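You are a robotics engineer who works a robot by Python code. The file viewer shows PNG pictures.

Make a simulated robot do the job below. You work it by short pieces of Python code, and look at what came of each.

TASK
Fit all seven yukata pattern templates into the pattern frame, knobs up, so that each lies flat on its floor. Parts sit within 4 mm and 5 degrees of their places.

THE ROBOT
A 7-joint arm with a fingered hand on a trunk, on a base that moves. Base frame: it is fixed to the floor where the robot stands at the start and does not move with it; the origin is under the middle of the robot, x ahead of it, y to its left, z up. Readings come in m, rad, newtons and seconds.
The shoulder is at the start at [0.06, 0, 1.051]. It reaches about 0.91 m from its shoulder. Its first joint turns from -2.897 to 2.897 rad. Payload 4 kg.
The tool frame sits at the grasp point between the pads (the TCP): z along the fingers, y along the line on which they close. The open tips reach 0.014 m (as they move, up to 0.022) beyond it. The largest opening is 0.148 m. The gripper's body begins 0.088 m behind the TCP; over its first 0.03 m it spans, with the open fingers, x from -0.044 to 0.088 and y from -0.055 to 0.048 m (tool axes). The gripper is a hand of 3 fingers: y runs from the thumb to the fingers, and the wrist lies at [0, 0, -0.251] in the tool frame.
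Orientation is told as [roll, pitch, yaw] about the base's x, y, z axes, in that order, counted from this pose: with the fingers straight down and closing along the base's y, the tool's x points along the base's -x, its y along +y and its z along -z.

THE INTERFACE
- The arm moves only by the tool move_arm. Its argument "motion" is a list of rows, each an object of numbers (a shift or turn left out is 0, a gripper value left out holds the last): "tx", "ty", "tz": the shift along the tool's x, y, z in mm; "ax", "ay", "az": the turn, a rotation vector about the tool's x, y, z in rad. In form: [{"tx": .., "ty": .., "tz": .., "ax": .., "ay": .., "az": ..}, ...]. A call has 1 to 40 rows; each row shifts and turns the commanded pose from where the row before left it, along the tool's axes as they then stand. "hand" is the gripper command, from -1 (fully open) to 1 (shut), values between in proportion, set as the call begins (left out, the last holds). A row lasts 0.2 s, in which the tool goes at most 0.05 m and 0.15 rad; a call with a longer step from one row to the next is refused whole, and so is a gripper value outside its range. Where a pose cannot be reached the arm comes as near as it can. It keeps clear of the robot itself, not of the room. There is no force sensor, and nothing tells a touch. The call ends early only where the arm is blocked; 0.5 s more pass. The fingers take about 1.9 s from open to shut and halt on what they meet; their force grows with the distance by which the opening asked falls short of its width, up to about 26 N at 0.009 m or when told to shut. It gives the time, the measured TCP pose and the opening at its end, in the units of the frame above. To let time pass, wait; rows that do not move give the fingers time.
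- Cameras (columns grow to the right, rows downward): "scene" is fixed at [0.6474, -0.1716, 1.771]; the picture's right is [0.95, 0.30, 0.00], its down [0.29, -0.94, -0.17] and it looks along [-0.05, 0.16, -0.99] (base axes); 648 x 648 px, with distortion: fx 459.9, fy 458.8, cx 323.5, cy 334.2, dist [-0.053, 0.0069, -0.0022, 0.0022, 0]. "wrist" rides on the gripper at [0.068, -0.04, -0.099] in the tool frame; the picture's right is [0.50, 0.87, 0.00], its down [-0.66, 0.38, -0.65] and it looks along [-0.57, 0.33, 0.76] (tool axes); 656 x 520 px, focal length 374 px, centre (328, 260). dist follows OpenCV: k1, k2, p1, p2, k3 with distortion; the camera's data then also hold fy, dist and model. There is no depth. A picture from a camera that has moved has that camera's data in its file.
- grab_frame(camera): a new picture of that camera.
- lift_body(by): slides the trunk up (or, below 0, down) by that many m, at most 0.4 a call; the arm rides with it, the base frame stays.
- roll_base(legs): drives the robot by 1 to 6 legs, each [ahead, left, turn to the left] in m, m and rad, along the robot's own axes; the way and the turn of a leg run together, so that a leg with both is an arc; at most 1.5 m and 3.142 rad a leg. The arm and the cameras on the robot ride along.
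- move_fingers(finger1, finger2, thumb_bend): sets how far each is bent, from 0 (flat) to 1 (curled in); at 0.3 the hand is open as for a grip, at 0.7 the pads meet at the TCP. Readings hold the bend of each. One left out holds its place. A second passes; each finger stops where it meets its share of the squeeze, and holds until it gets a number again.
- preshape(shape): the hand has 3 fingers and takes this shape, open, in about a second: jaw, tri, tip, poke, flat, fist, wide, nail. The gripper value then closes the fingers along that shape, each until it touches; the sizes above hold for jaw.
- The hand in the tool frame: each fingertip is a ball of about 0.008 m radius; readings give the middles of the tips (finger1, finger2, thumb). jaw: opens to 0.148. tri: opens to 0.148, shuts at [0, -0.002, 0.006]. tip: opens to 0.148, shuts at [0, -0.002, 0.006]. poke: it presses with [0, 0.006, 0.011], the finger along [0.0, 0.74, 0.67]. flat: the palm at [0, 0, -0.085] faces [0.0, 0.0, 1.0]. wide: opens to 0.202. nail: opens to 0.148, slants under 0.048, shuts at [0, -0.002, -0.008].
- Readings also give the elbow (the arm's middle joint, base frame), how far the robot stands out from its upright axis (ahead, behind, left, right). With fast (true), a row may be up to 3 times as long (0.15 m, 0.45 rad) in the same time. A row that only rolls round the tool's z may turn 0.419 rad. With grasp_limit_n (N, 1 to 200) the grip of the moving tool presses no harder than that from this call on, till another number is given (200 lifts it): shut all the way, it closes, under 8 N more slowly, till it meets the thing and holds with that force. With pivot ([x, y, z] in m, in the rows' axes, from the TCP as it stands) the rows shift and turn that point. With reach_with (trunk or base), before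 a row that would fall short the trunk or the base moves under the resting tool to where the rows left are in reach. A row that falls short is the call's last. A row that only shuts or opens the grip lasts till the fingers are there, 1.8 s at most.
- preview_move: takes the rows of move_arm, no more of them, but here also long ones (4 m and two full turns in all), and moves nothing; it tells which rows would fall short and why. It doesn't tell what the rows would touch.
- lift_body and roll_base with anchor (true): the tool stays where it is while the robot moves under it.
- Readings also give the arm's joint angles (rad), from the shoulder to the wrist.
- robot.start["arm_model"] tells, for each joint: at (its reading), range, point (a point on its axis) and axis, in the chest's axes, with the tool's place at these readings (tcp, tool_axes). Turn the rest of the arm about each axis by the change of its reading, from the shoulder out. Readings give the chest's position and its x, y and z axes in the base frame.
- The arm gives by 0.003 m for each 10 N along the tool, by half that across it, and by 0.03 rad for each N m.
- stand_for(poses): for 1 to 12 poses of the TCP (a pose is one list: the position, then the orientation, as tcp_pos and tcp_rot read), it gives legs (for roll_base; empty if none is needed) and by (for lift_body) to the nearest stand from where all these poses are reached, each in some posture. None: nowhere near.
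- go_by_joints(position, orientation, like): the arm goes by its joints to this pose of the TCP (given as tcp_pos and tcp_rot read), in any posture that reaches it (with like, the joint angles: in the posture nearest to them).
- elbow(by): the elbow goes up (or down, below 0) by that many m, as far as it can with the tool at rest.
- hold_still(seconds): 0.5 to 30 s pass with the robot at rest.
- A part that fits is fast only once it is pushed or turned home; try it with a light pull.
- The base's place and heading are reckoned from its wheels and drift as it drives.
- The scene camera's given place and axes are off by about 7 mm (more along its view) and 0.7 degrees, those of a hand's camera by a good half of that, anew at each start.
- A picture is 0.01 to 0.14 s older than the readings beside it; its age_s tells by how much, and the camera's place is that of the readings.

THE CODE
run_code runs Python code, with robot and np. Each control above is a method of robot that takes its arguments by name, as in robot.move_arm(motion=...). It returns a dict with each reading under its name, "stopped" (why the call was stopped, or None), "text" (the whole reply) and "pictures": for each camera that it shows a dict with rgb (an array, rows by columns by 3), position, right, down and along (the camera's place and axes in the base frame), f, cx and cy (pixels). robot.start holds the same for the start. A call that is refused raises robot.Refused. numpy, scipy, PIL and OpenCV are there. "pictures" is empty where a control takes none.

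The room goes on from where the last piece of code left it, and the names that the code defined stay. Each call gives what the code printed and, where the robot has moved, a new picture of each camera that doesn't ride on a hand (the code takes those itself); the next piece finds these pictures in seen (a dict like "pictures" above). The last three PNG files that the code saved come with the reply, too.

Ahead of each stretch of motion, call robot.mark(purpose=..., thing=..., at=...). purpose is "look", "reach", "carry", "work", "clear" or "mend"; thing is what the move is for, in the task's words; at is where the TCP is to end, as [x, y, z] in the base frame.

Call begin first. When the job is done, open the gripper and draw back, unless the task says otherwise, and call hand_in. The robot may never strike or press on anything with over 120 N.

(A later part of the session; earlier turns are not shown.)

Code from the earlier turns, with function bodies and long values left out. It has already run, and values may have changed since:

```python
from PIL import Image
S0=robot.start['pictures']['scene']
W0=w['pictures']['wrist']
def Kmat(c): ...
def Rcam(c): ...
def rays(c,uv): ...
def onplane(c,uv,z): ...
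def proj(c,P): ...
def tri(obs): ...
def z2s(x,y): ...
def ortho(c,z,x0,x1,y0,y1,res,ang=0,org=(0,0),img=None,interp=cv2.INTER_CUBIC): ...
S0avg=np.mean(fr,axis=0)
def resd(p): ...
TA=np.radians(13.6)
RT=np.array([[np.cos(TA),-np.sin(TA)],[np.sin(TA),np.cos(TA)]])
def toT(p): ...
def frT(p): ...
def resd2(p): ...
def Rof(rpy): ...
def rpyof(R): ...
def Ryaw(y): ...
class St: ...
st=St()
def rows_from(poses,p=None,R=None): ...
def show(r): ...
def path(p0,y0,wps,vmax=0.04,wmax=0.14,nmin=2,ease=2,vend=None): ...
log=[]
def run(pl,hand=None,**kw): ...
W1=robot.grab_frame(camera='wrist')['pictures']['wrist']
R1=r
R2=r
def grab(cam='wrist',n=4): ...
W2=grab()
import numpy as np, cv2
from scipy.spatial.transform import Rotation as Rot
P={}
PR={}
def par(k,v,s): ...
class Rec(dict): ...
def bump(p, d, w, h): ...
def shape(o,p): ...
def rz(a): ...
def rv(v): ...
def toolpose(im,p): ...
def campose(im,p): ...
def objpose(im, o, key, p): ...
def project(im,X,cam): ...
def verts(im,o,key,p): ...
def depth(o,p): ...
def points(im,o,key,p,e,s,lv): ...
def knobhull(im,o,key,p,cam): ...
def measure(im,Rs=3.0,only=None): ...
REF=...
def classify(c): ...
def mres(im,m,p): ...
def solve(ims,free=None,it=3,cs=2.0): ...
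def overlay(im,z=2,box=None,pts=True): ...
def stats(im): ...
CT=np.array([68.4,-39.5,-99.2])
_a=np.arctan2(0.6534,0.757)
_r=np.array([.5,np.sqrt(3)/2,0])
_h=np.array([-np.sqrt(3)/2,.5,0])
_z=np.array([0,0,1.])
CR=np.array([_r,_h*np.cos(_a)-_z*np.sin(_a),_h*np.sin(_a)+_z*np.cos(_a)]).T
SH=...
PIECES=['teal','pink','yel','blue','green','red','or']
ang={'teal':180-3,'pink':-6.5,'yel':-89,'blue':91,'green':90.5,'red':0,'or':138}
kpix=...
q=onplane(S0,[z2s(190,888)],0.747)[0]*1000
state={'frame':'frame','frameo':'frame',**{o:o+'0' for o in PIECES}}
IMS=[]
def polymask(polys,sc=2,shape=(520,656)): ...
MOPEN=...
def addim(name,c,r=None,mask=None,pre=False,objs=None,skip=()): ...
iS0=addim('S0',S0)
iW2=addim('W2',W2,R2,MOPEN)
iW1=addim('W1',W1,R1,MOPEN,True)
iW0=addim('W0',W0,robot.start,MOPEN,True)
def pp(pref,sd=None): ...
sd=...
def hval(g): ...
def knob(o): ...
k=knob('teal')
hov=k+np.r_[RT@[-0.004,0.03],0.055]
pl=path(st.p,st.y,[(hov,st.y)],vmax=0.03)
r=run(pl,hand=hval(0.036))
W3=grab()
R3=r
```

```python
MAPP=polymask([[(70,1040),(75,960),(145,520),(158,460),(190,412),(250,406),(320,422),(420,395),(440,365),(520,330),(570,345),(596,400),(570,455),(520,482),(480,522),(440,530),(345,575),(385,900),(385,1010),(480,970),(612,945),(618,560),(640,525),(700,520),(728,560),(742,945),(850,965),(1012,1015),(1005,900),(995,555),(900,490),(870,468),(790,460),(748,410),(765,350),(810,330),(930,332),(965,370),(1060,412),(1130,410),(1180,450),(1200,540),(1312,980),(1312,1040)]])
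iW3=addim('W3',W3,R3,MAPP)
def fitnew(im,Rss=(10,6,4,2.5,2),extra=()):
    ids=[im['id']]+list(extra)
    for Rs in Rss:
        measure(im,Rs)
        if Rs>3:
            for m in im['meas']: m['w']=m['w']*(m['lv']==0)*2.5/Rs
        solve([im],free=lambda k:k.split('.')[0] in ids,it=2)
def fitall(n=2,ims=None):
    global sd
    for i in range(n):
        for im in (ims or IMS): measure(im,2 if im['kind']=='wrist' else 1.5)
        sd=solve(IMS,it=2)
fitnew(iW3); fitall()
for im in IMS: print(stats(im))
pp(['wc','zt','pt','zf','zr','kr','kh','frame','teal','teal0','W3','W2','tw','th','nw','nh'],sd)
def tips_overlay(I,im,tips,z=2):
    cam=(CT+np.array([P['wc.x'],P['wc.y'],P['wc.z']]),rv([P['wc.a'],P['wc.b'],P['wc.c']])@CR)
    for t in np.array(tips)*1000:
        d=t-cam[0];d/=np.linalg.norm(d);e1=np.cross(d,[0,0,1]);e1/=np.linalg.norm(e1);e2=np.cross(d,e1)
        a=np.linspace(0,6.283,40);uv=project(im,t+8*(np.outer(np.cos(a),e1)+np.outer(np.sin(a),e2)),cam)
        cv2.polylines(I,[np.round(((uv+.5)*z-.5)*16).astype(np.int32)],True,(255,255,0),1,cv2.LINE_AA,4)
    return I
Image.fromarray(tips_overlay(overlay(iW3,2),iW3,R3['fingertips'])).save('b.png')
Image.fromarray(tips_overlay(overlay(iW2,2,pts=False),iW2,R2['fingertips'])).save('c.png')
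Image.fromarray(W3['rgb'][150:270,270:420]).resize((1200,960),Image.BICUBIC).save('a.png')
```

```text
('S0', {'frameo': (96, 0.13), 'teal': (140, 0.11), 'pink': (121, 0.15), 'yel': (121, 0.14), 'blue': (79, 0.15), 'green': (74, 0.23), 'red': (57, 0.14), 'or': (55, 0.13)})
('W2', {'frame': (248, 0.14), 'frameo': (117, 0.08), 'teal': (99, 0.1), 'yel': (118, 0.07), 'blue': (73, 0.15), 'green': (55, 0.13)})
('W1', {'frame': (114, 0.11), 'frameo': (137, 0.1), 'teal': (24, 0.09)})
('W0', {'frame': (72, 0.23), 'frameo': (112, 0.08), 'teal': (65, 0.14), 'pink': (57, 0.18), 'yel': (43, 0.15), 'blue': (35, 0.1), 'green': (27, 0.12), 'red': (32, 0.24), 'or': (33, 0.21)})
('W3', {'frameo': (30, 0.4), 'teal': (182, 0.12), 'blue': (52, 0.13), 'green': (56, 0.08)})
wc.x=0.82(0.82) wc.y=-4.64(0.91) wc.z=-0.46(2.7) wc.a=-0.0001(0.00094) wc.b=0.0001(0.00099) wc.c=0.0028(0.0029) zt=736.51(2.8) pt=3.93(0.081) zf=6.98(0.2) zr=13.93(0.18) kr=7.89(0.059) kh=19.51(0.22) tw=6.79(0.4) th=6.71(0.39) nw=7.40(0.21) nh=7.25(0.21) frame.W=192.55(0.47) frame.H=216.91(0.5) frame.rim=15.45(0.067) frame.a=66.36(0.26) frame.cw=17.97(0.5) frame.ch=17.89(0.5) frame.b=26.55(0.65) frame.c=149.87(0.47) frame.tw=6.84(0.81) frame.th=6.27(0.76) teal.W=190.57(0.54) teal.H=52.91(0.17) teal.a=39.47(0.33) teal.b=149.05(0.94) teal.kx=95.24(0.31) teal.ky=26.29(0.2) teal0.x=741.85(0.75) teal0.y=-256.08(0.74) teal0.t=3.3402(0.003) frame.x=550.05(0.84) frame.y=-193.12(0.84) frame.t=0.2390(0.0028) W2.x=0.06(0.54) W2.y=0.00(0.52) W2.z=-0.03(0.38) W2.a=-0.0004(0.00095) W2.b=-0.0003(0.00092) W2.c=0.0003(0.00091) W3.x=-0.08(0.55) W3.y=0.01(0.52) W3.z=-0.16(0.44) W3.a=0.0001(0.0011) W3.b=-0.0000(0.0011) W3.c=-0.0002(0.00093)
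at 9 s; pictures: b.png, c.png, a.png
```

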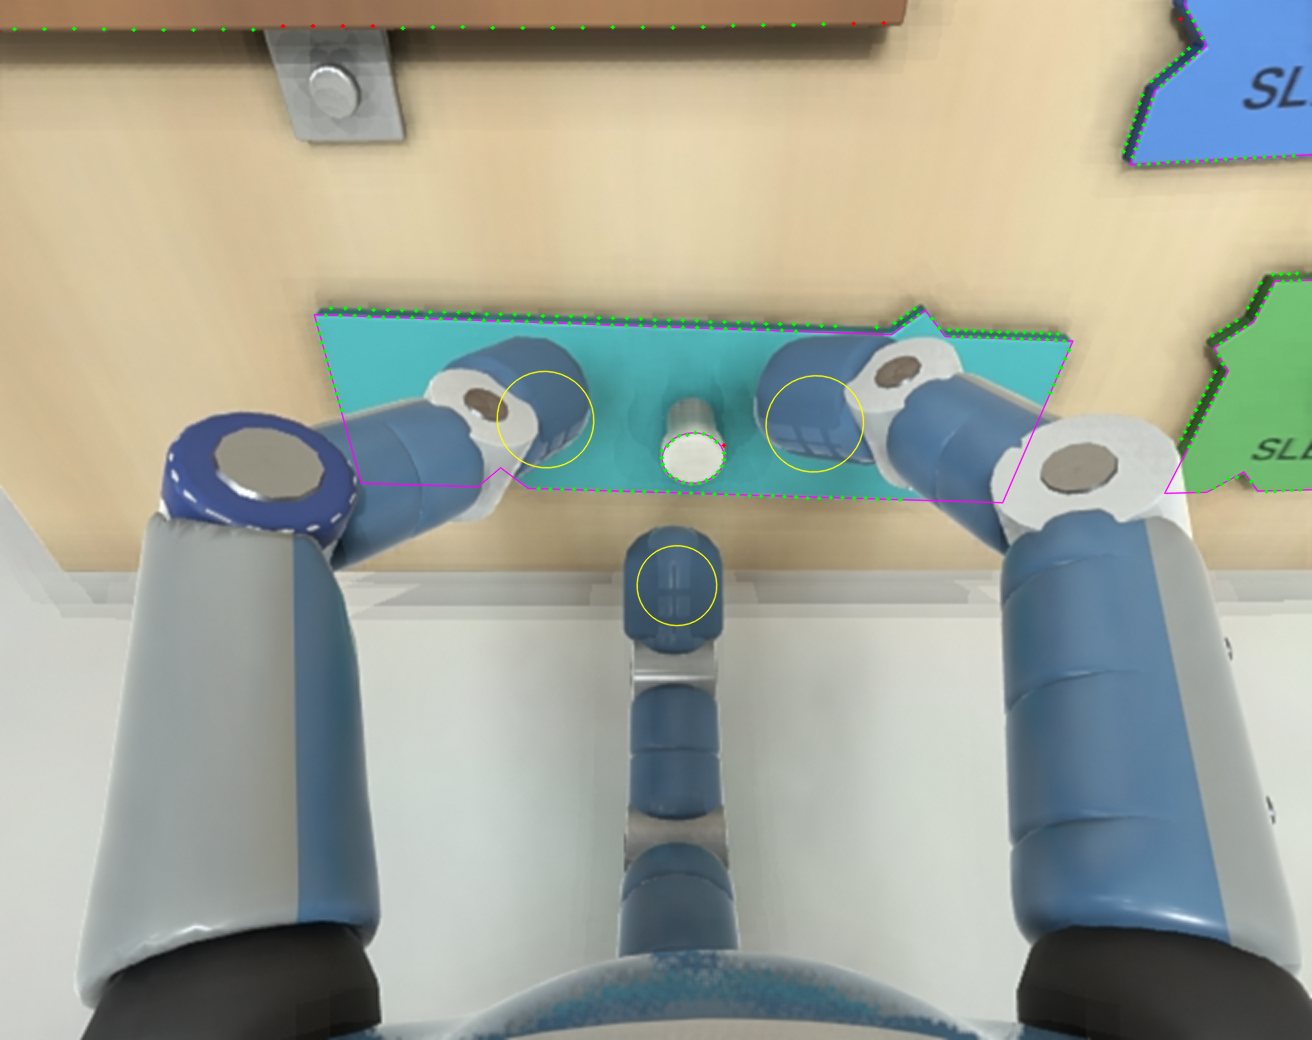

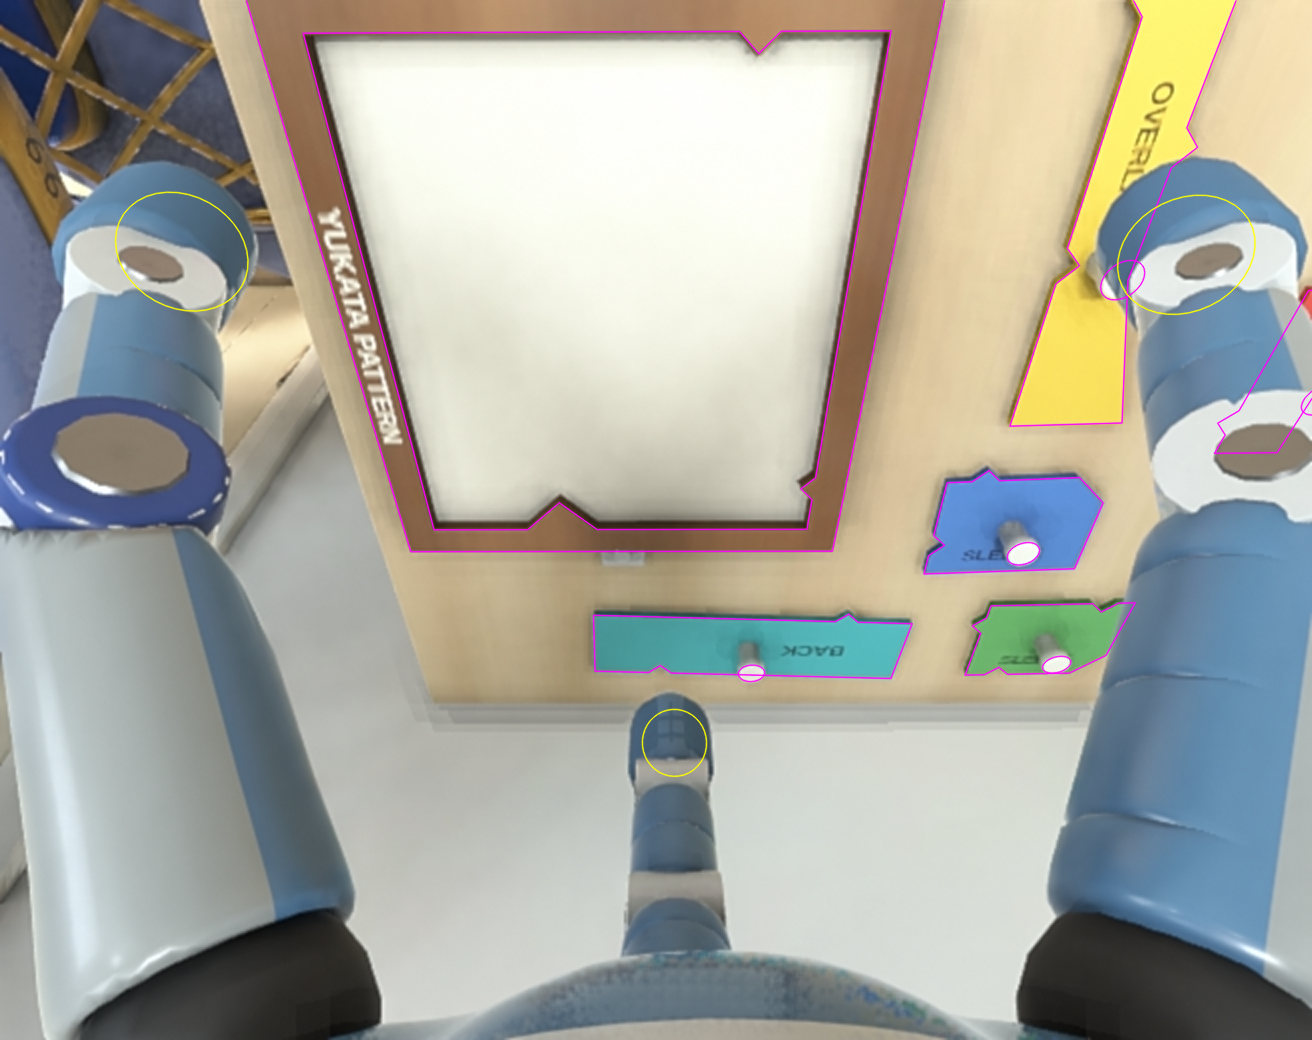

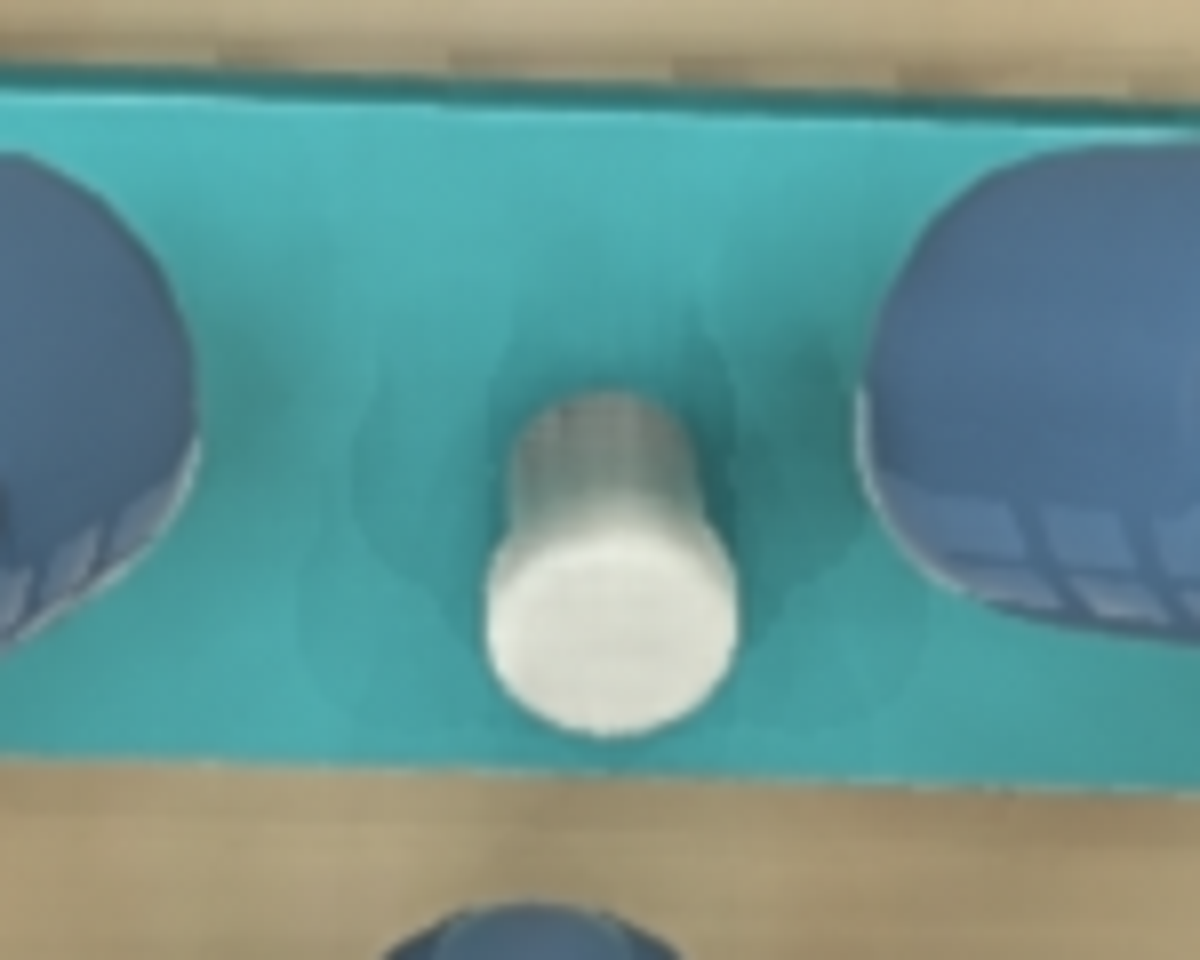

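```python
def sync(im):
    t,R=toolpose(im,P); st.p=t/1000; st.R=R
    y=rpyof(R)[2]; st.y=y+2*np.pi*np.round((st.y-y)/(2*np.pi))
def run(pl,hand=None,**kw):
    # blend the present tilt out along the path
    n=len(pl); e=Rot.from_matrix(st.R@Ryaw(st.y).T).as_rotvec()
    poses=[(p,rv(e*max(0,1-(i+1)/max(1,n*.6)))@Ryaw(y)) for i,(p,y) in enumerate(pl)]
    rows=rows_from(poses); assert len(rows)<=40,len(rows)
    if hand is not None: kw['hand']=float(hand)
    r=robot.move_arm(motion=rows,**kw)
    st.p,st.y=pl[-1][0].copy(),pl[-1][1]; st.R=Ryaw(st.y); st.last=r
    log.append((st.p.copy(),st.y,r['tcp_pos'],r['tcp_rot']))
    show(r); print('  cmd',np.round(st.p,4),round(st.y,4),'err mm',np.round((np.array(r['tcp_pos'])-st.p)*1000,1),'rot err',np.round(Rot.from_matrix(Rof(r['tcp_rot'])@st.R.T).as_rotvec(),4))
    return r
def grip(h,**kw):
    r=robot.move_arm(motion=[{'tx':0.0}],hand=float(h),**kw); st.last=r; show(r); print('  tips',r['fingertips']); return r
sync(iW3)
ZG=0.760
g=knob('teal'); g[2]=ZG; g[:2]+=RT@[0.0008,0]
pl=path(st.p,st.y,[(g+[0,0,0.026],st.y),(g,st.y)],vmax=0.014)
print(len(pl),g)
robot.mark(purpose='reach',thing='back template',at=[float(x) for x in g])
r=run(pl)
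W4=grab(); R4=r
iW4=addim('W4',W4,R4,MAPP); fitnew(iW4); fitall(1); print(stats(iW4))
t,R=toolpose(iW4,P); print('knob-tcp',knob('teal')*1000-t)
Image.fromarray(tips_overlay(overlay(iW4,2),iW4,R4['fingertips'])).save('b.png')
```

```text
7 [ 0.74262929 -0.2558918   0.76      ]
{'stopped': None, 'clock': 10.9, 'tcp_pos': [0.7418, -0.2541, 0.7606], 'tcp_rot': [-0.004, 0.0, -1.857], 'finger_gap': 0.0344, 'joint angles': [0.55, 0.801, -0.026, 1.749, 0.035, 0.595, -0.073], 'elbow': [0.5466, -0.1839, 1.261], 'chest position': [0.2315, -0.1139, 1.051]}
  cmd [ 0.7426 -0.2559  0.76  ] -1.8575 err mm [-0.8  1.8  0.6] rot err [0.0011 0.0038 0.0005]
('W4', {'teal': (208, 0.1)})
knob-tcp [ 0.60358869 -1.67694166 -0.95505676]
at 11 s; pictures: scene, b.png
```

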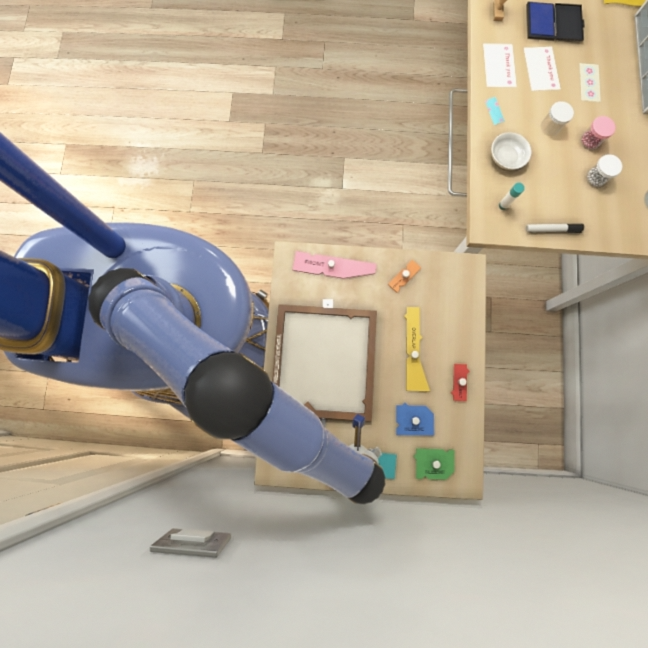

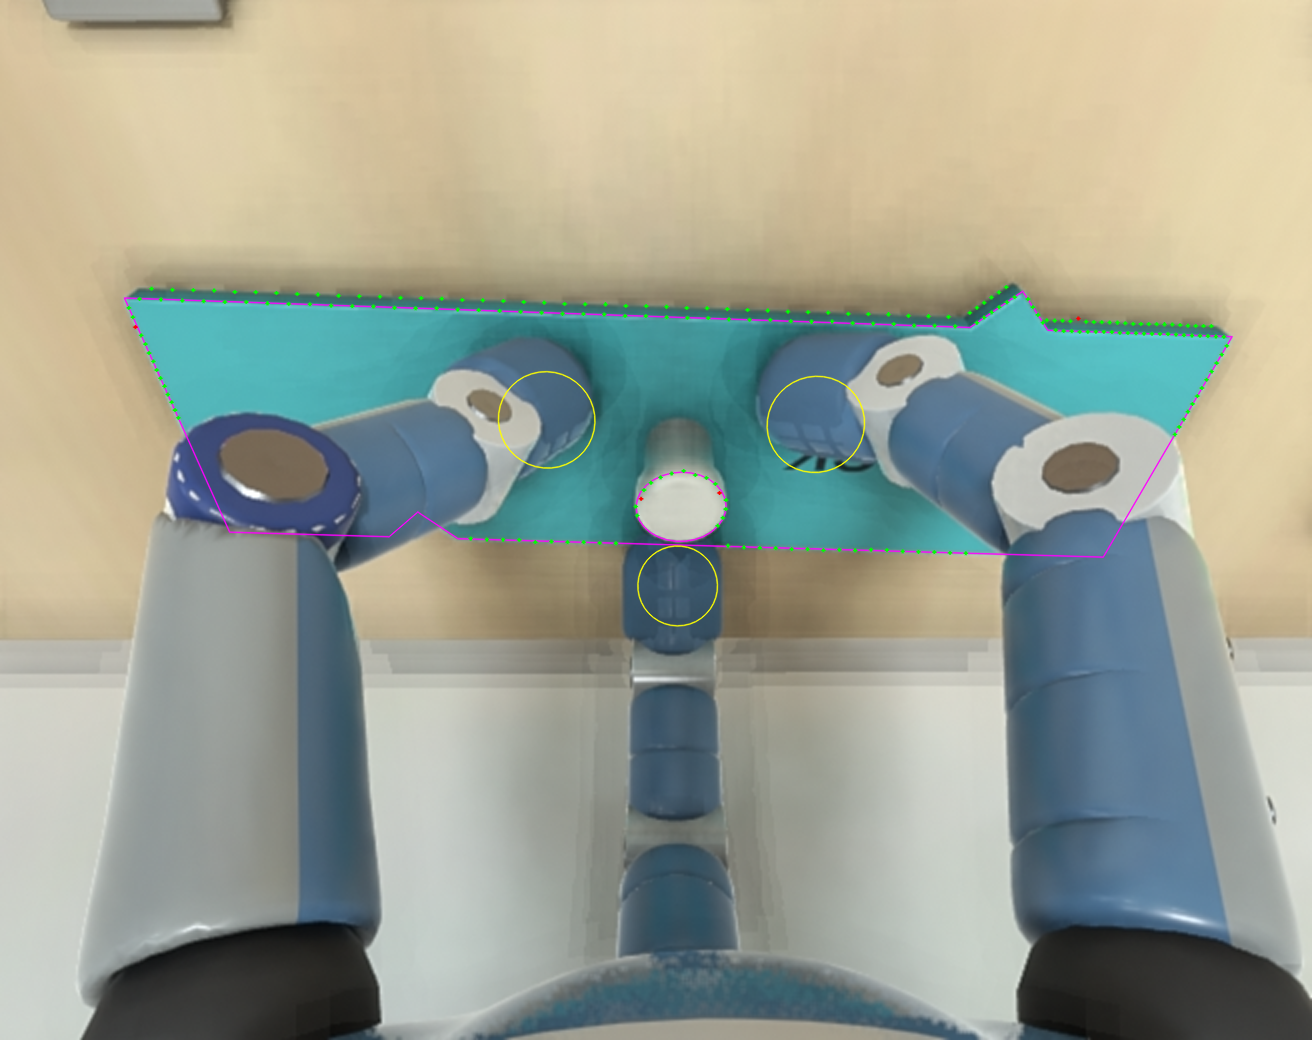

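```python
r=grip(1,grasp_limit_n=12)
W5=grab(); R5=r
Image.fromarray(W5['rgb']).resize((1312,1040),Image.BICUBIC).save('w.png')
```

```text
{'stopped': None, 'clock': 12.4, 'tcp_pos': [0.7419, -0.2541, 0.7602], 'tcp_rot': [-0.004, 0.0, -1.857], 'finger_gap': 0.0085, 'joint angles': [0.552, 0.801, -0.026, 1.749, 0.035, 0.595, -0.073], 'elbow': [0.5466, -0.1839, 1.261], 'chest position': [0.2315, -0.1139, 1.0509]}
  tips [[0.0094, 0.0052, 0.0061], [-0.0107, 0.0061, 0.0054], [0.0002, -0.0107, 0.0066]]
at 12 s; pictures: scene, w.png
```

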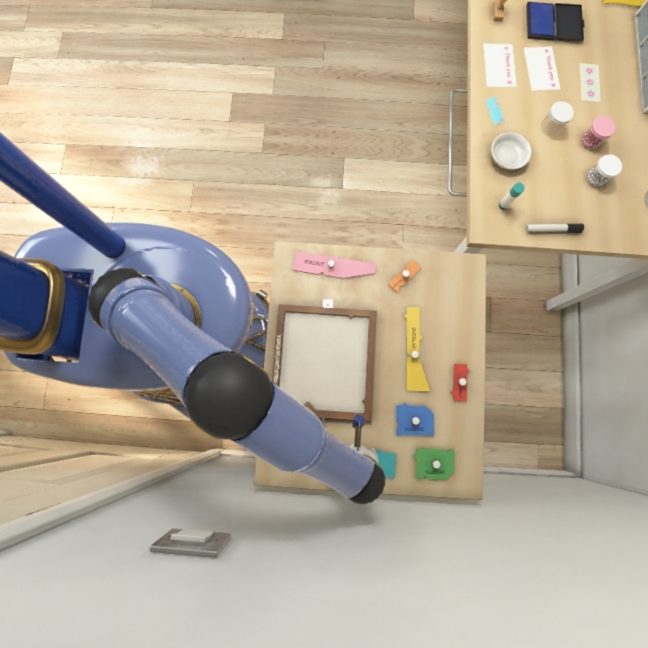

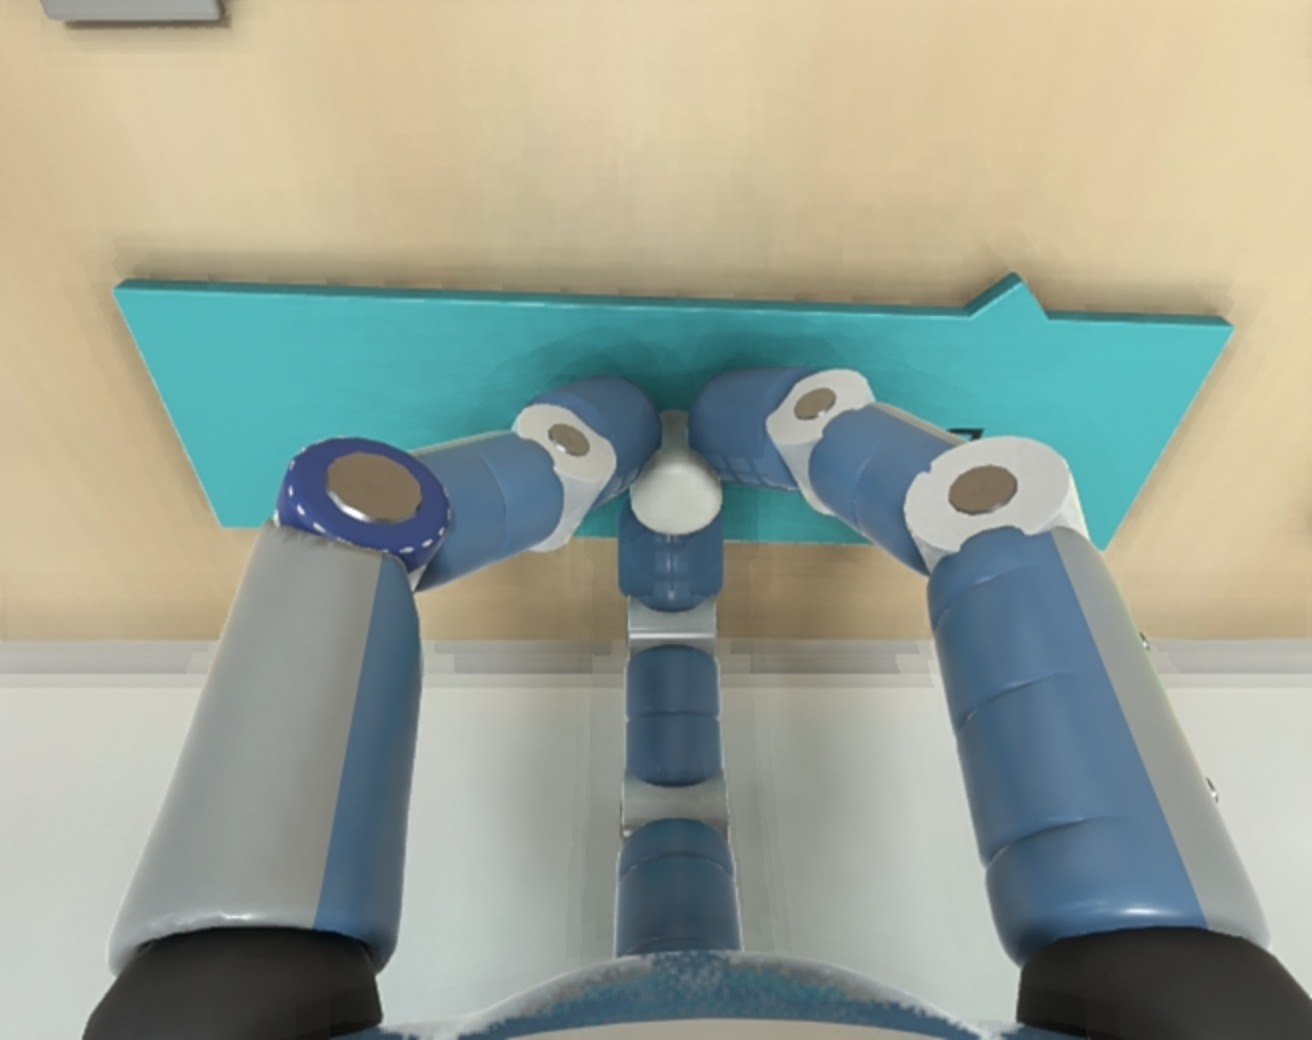

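```python
MSHUT=polymask([[(75,1040),(103,955),(265,525),(272,480),(300,440),(360,430),(410,448),(505,428),(525,400),(570,375),(625,372),(660,405),(690,405),(715,375),(760,362),(850,364),(880,398),(965,438),(1030,430),(1072,462),(1092,535),(1150,635),(1275,930),(1312,1040)],
 ],2)
cv2.fillPoly(MSHUT,[np.round(np.array([(425,600),(560,556),(590,520),(612,505),(612,940),(390,1000),(405,950)])/2).astype(np.int32)],0)
cv2.fillPoly(MSHUT,[np.round(np.array([(730,492),(790,497),(830,522),(920,580),(985,950),(1010,1000),(748,940)])/2).astype(np.int32)],0)
def mkhold(o,im,key,src=None):
    # start from where the piece lay
    src=src or state[o]; t,R=toolpose(im,P); R=R@np.diag([-1.,1,-1])
    po,Ro=objpose(im,o,src,P); d=R.T@(po-t); Rr=R.T@Ro
    for k,v in zip('xyz',d): par(key+'.'+k,v,3)
    par(key+'.t',np.arctan2(Rr[1,0],Rr[0,0]),.2); par(key+'.a',0,.03); par(key+'.b',0,.03)
    state[o]=key; im['objs'][o]=key
iW5=addim('W5',W5,R5,MSHUT)
mkhold('teal',iW5,'teal1H')
fitnew(iW5,extra=['teal1H']); fitall(2); print(stats(iW5))
pp(['teal1H','W5','W4','wc','zt','pt','kr','kh','tw','th','nw','nh'],sd)
for o in SH: pp([o],sd)
po,Ro=objpose(iW5,'teal','teal1H',P); print(po,P['zt']+P['pt'],Ro[:,2])
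Image.fromarray(overlay(iW5,2)).save('b.png')
def layout():
    g=lambda k:P[k]; W,H=g('frame.W'),g('frame.H')
    # pink/yellow stacked height
    hpy=g('pink.H')+g('yel.H'); h3=np.mean([g(o+'.H') for o in('blue','green','red','or')])
    gy=(H-g('teal.H')-hpy-h3)/5; gx=(W-sum(g(o+'.W') for o in('blue','green','red','or')))/5
    L={}
    L['teal']=((W-g('teal.W'))/2,H-gy-g('teal.H'))
    L['pink']=((W-g('pink.W'))/2,L['teal'][1]-gy-g('pink.H'))
    L['yel']=((W-g('yel.W'))/2,L['pink'][1]-gy-g('yel.H'))
    x=gx
    for o in('blue','green','red','or'): L[o]=(x,gy+(h3-g(o+'.H'))/2); x+=g(o+'.W')+gx
    return {o:np.array(v) for o,v in L.items()},gx,gy
L,gx,gy=layout(); print(gx,gy,L)
def drawlayout(poses,fn='a.png',sc=6):
    I=np.full((int(230*sc),int(205*sc),3),255,np.uint8)
    f=lambda v:np.round(np.c_[(v[:,0]+6)*sc,(224-v[:,1])*sc]*16).astype(np.int32)
    for o,v in poses.items(): cv2.fillPoly(I,[f(v)],REF[o],cv2.LINE_AA,4)
    for o,v in poses.items(): cv2.polylines(I,[f(v)],True,(0,0,0),1,cv2.LINE_AA,4)
    cv2.polylines(I,[f(shape('frame',P))],True,(120,60,0),1,cv2.LINE_AA,4)
    Image.fromarray(I).save(fn)
drawlayout({o:shape(o,P)+L[o] for o in PIECES})
```

```text
('W5', {'teal': (217, 0.08)})
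wc.x=0.67(0.74) wc.y=-4.83(0.83) wc.z=-0.55(2) wc.a=-0.0001(0.0009) wc.b=0.0002(0.00094) wc.c=0.0017(0.0025) zt=736.45(2.1) pt=3.93(0.05) kr=7.86(0.049) kh=19.50(0.22) tw=6.88(0.13) th=6.82(0.13) nw=7.40(0.21) nh=7.27(0.21) W4.x=-0.30(0.42) W4.y=-0.20(0.41) W4.z=0.25(0.38) W4.a=0.0000(0.0011) W4.b=-0.0002(0.00097) W4.c=-0.0001(0.00087) W5.x=-0.00(0.6) W5.y=-0.00(0.6) W5.z=-0.00(0.6) W5.a=-0.0000(0.0012) W5.b=-0.0000(0.0012) W5.c=-0.0000(0.0012) teal1H.x=0.08(0.64) teal1H.y=-0.54(0.71) teal1H.z=-19.93(2) teal1H.t=-1.0834(0.0027) teal1H.a=0.0007(0.0019) teal1H.b=0.0042(0.0024)
frame.W=192.58(0.4) frame.H=216.95(0.42) frame.rim=15.45(0.064) frame.a=66.37(0.25) frame.cw=17.99(0.5) frame.ch=17.89(0.49) frame.b=26.55(0.64) frame.c=149.90(0.42) frame.tw=6.84(0.81) frame.th=6.27(0.76) frame.x=550.13(0.81) frame.y=-193.24(0.8) frame.t=0.2401(0.0025)
teal.W=190.54(0.47) teal.H=52.97(0.14) teal.a=39.36(0.14) teal.b=149.14(0.92) teal.kx=95.20(0.26) teal.ky=26.37(0.19)
pink.W=189.71(1.1) pink.H=46.17(0.75) pink.a=69.66(2.5) pink.k=119.74(2.8) pink.e=23.95(1.9) pink.b=39.48(1.6) pink.kx=87.01(0.8) pink.ky=24.28(0.81)
yel.W=191.45(0.84) yel.H=29.25(0.16) yel.a=21.81(2.1) yel.b=113.74(0.9) yel.e=52.64(0.49) yel.k=120.63(1.7) yel.c=70.20(0.91) yel.kx=112.01(0.84) yel.ky=14.88(0.44)
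blue.W=64.82(0.42) blue.H=83.13(0.36) blue.ch=17.28(0.93) blue.a=63.71(0.85) blue.b=21.59(0.15) blue.kx=31.81(0.3) blue.ky=43.55(0.36)
green.W=64.91(0.3) green.H=83.19(0.61) green.ch=17.16(0.95) green.a=17.11(1.1) green.b=47.47(0.33) green.c=63.61(0.73) green.kx=33.77(0.42) green.ky=43.37(0.63)
red.W=30.34(1.2) red.H=83.14(0.93) red.a=67.75(1.8) red.b=17.55(2.6) red.kx=15.63(1.2) red.ky=42.21(0.79)
or.W=28.66(0.81) or.H=82.88(1.7) or.a=25.85(2.7) or.b=68.21(1.9) or.kx=14.05(0.74) or.ky=42.11(0.95)
[ 741.21079    -253.99770059  740.17743998] 740.3823339363424 [ 0.00177573 -0.00493346  0.99998625]
0.7710145868835184 1.0937831847363526 {'teal': array([  1.02174318, 162.88421301]), 'pink': array([  1.43812127, 115.61907195]), 'yel': array([ 0.56681558, 85.27420304]), 'blue': array([0.77101459, 1.07353898]), 'green': array([66.35805096,  1.04006524]), 'red': array([132.04198452,   1.06469966]), 'or': array([163.15060285,   1.19682887])}
at 12 s; pictures: b.png, a.png
```

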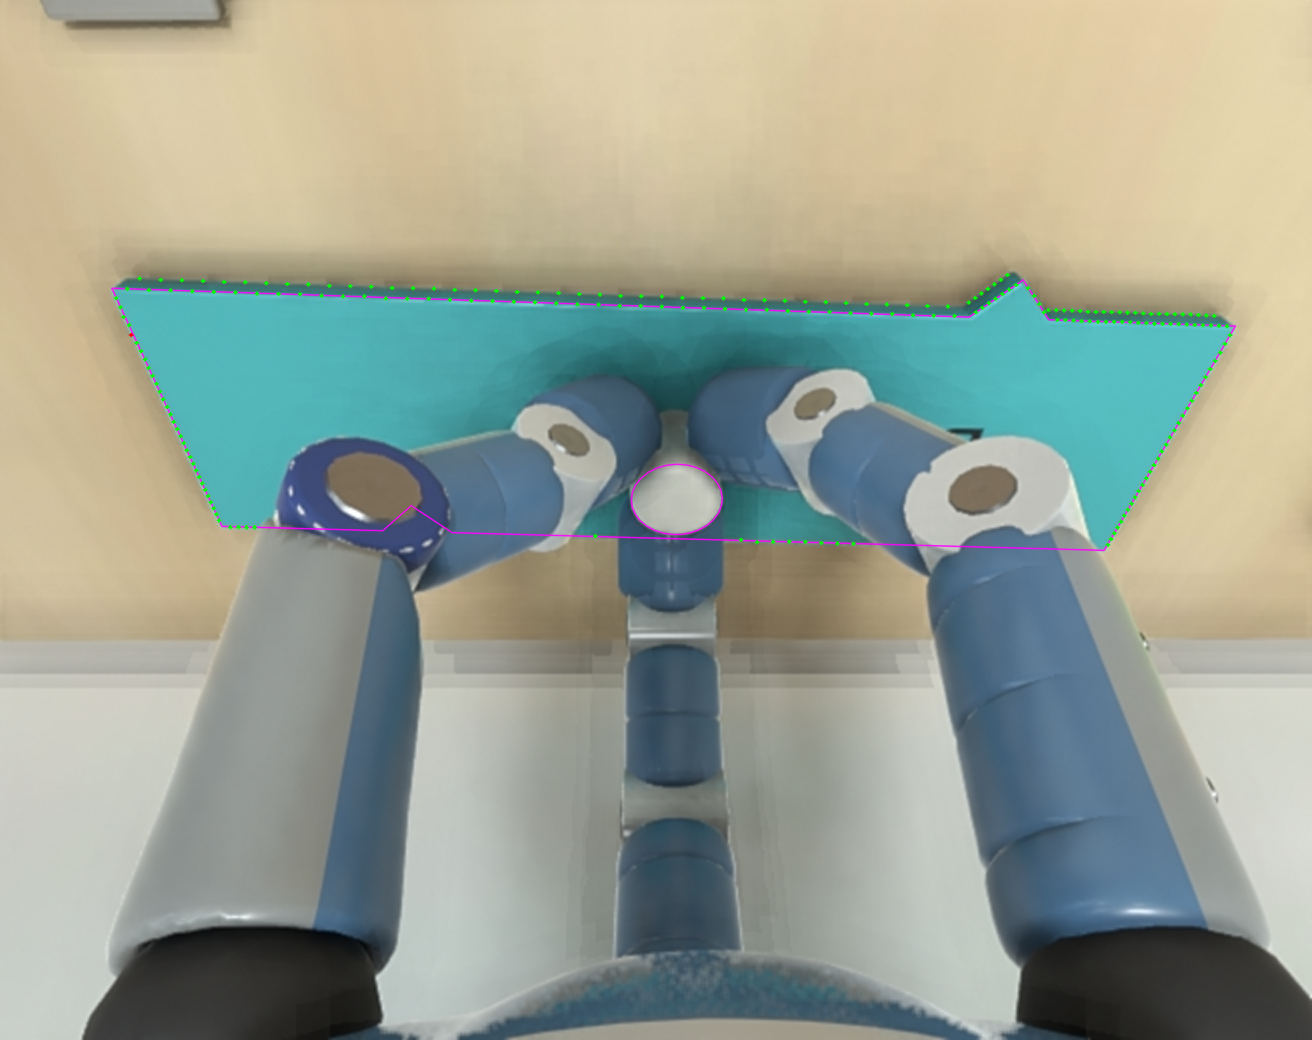

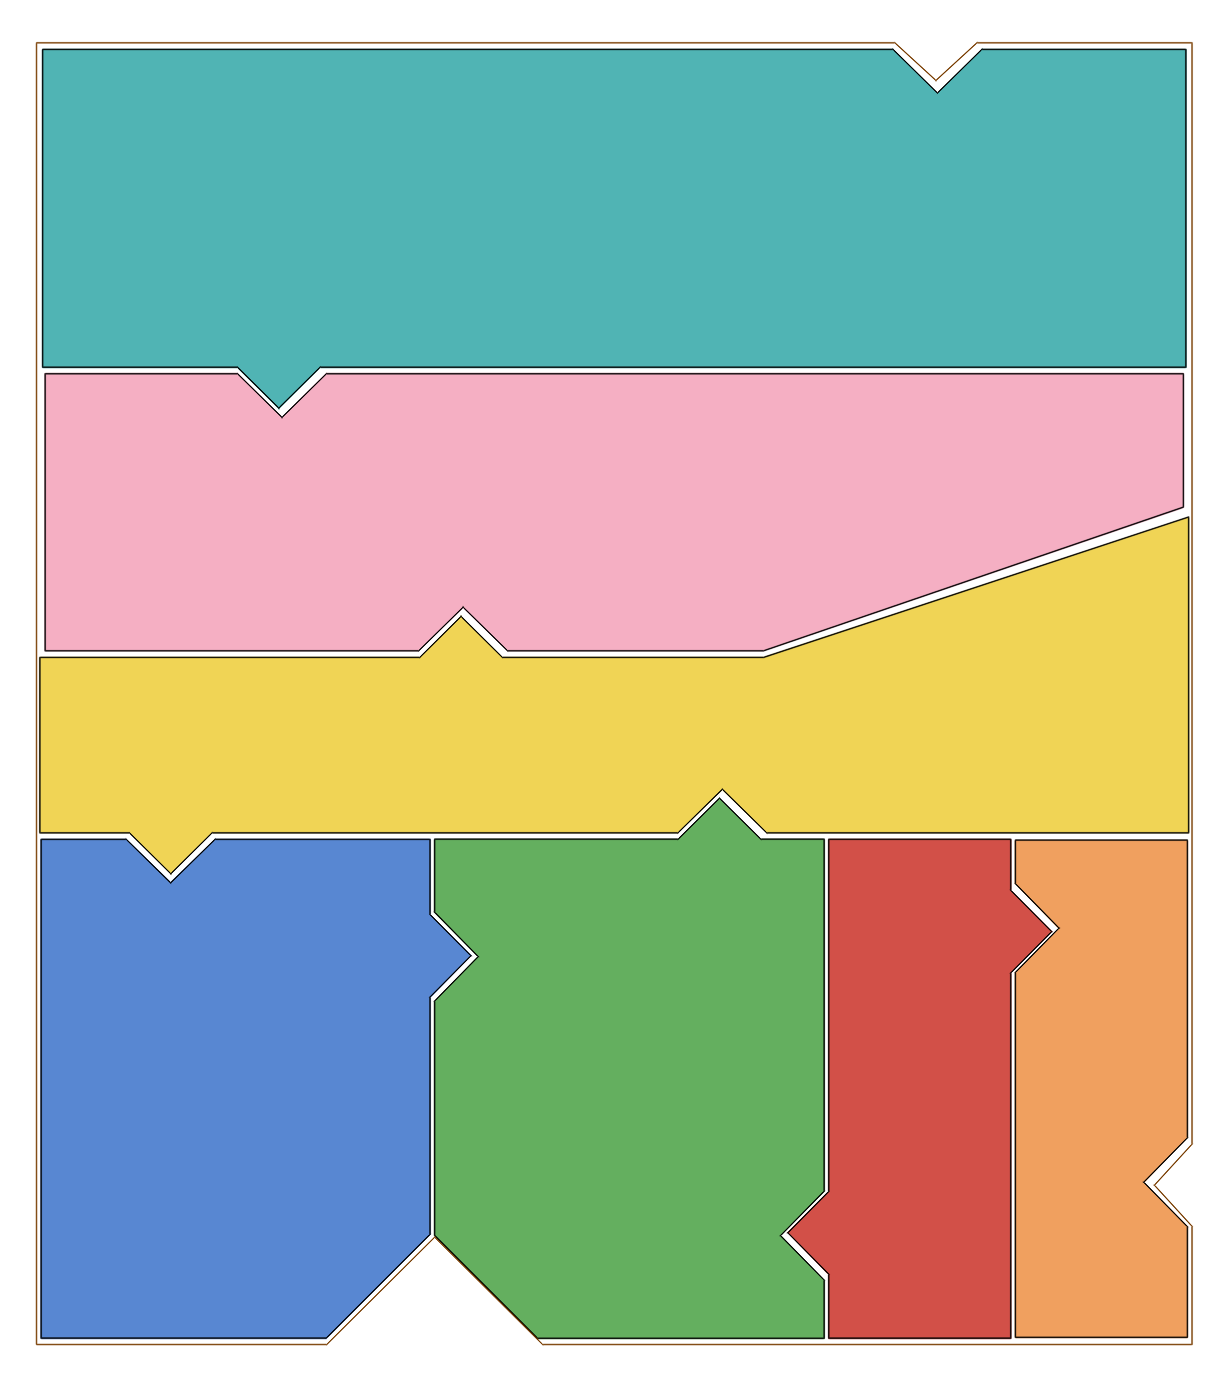

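```python
def frame_to_base(xy): return np.array([P['frame.x'],P['frame.y']])+rz(P['frame.t'])[:2,:2]@np.asarray(xy)
def tcp_for(o,kxy,th,zbot,ynear):
    """TCP pose that puts the held piece's knob at frame coords kxy, angle th, bottom at zbot (mm)"""
    key=state[o]; y=P['frame.t']+th-P[key+'.t']; y+=2*np.pi*np.round((ynear-y)/(2*np.pi))
    d=rz(y)@np.array([P[key+'.x'],P[key+'.y'],P[key+'.z']])
    return (np.r_[frame_to_base(kxy),zbot+P['pt']]-d)/1000,y
def kof(o): return np.array([P[o+'.kx'],P[o+'.ky']])
def inframe(im,o,key=None):
    po,Ro=objpose(im,o,key or im['objs'][o],P); Rf=rz(P['frame.t']); Q=Rf.T@Ro
    d=Rf.T@(po-np.array([P['frame.x'],P['frame.y'],P['zt']+P['zf']+P['pt']]))
    return d,np.arctan2(Q[1,0],Q[0,0]),Q[:2,2]
sync(iW5)
tp,ty=tcp_for('teal',L['teal']+kof('teal'),0,P['zt']+P['zr']+4,st.y+np.pi)
print(tp,ty)
p0=st.p.copy();y0=st.y
wps=[(p0+[0,0,0.02],y0),(p0+np.r_[RT@[-0.005,0.045],0.05],y0+0.15),(p0*.35+tp*.65+[0,0,0.04],y0+(ty-y0)*.62),(tp+[0,0,0.018],ty-0.05),(tp,ty)]
pl=path(p0,y0,wps,vmax=0.025,wmax=0.145)
print(len(pl)); 
def wallclear(pl,o):
    key=state[o]; v=shape(o,P)-kof(o); m=1e9
    for p,y in pl:
        q=p[:2]+(v@rz(y+P[key+'.t'])[:2,:2].T)/1000; m=min(m,toT(q)[:,1].min())
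    return m
print('min v of piece',wallclear(pl,'teal'))
pv=robot.preview_move(motion=rows_from([(p,Ryaw(y)) for p,y in pl])); print(pv['text'])
```

```text
[0.59805532 0.0135172  0.7782619 ] 1.323491874486065
27
min v of piece 0.029947218400835342
every row is in reach
fingertips at the last pose, as now bent (base frame): [[0.591, 0.004, 0.771], [0.595, 0.025, 0.771], [0.609, 0.01, 0.771]]
at 12 s; pictures: scene
```

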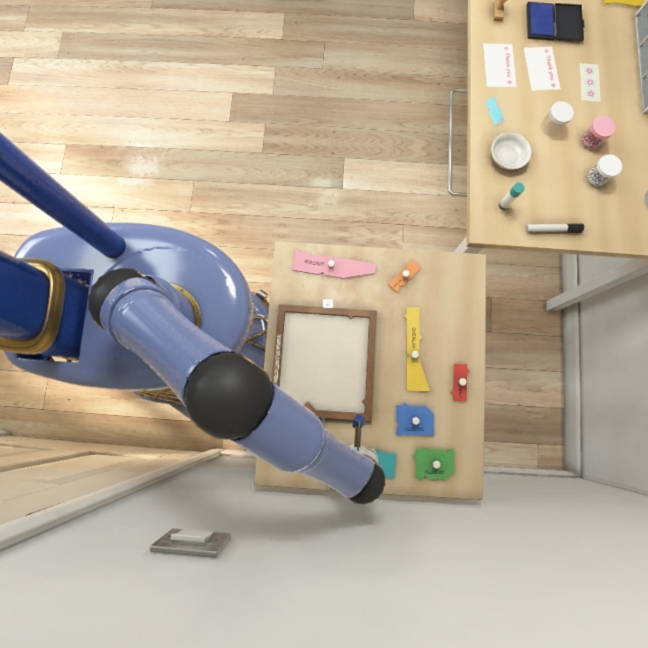

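```python
robot.mark(purpose='carry',thing='back template',at=[float(tp[0]),float(tp[1]),float(tp[2]-0.011)])
r=run(pl)
W6=grab(); R6=r
iW6=addim('W6',W6,R6,MSHUT)
def rehold(o,im,key):
    old=state[o]
    for k,s in zip('xyztab',(1,1,1,.05,.02,.02)): par(key+'.'+k,P[old+'.'+k],s)
    state[o]=key; im['objs'][o]=key
rehold('teal',iW6,'teal2H')
fitnew(iW6,extra=['teal2H']); fitall(3); print(stats(iW6))
pp(['teal1H','teal2H','W6','wc','zt','pt','zr','zf','kr','kh','tw','th','nw','nh','frame','teal'],sd)
L,gx,gy=layout(); print(gx,gy)
d,th,tl=inframe(iW6,'teal'); print('now',d,th,tl,'target',L['teal']+kof('teal'))
Image.fromarray(overlay(iW6,2)).save('b.png')
Image.fromarray(W6['rgb']).resize((1312,1040),Image.BICUBIC).save('w.png')
```

```text
{'stopped': None, 'clock': 18.3, 'tcp_pos': [0.5966, 0.0128, 0.7766], 'tcp_rot': [0.0, -0.002, 1.317], 'finger_gap': 0.0085, 'joint angles': [0.443, 0.613, 0.616, 2.33, -0.89, 0.442, -1.728], 'elbow': [0.5058, -0.1233, 1.3131], 'chest position': [0.2314, -0.1139, 1.0515]}
  cmd [0.5981 0.0135 0.7783] 1.3235 err mm [-1.5 -0.7 -1.7] rot err [ 0.0019 -0.0005 -0.0065]
('W6', {'frame': (17, 0.09), 'frameo': (2, 0.11), 'teal': (143, 0.14), 'pink': (125, 0.2), 'or': (75, 0.24)})
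wc.x=0.72(0.35) wc.y=-4.74(0.35) wc.z=-0.24(0.92) wc.a=0.0001(0.00079) wc.b=0.0012(0.00083) wc.c=0.0020(0.0018) zt=735.69(0.96) pt=4.03(0.043) zf=6.96(0.18) zr=14.01(0.16) kr=7.87(0.045) kh=19.49(0.19) tw=6.86(0.11) th=6.88(0.11) nw=7.33(0.21) nh=7.21(0.21) frame.W=192.57(0.34) frame.H=217.00(0.34) frame.rim=15.47(0.06) frame.a=66.39(0.24) frame.cw=17.98(0.51) frame.ch=17.86(0.5) frame.b=26.50(0.64) frame.c=149.91(0.39) frame.tw=6.84(0.81) frame.th=6.27(0.76) teal.W=190.67(0.4) teal.H=52.91(0.12) teal.a=39.34(0.13) teal.b=149.18(0.92) teal.kx=95.27(0.23) teal.ky=26.39(0.17) frame.x=550.28(0.43) frame.y=-193.03(0.43) frame.t=0.2395(0.0018) teal1H.x=0.01(0.34) teal1H.y=-0.44(0.34) teal1H.z=-20.41(0.9) teal1H.t=-1.0837(0.002) teal1H.a=0.0011(0.0018) teal1H.b=0.0038(0.0024) W6.x=-0.13(0.55) W6.y=0.02(0.55) W6.z=0.55(0.32) W6.a=-0.0013(0.001) W6.b=-0.0002(0.001) W6.c=0.0006(0.001) teal2H.x=0.29(0.35) teal2H.y=0.09(0.34) teal2H.z=-19.83(0.9) teal2H.t=-1.0904(0.0021) teal2H.a=-0.0321(0.0019) teal2H.b=0.0001(0.0023)
0.7974964257323564 0.8969118981281241
now [ 94.14104833 189.10462679  10.86196169] -0.011851908945003051 [-0.0305213   0.01541439] target [ 96.22468478 189.57867594]
at 18 s; pictures: scene, b.png, w.png
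```

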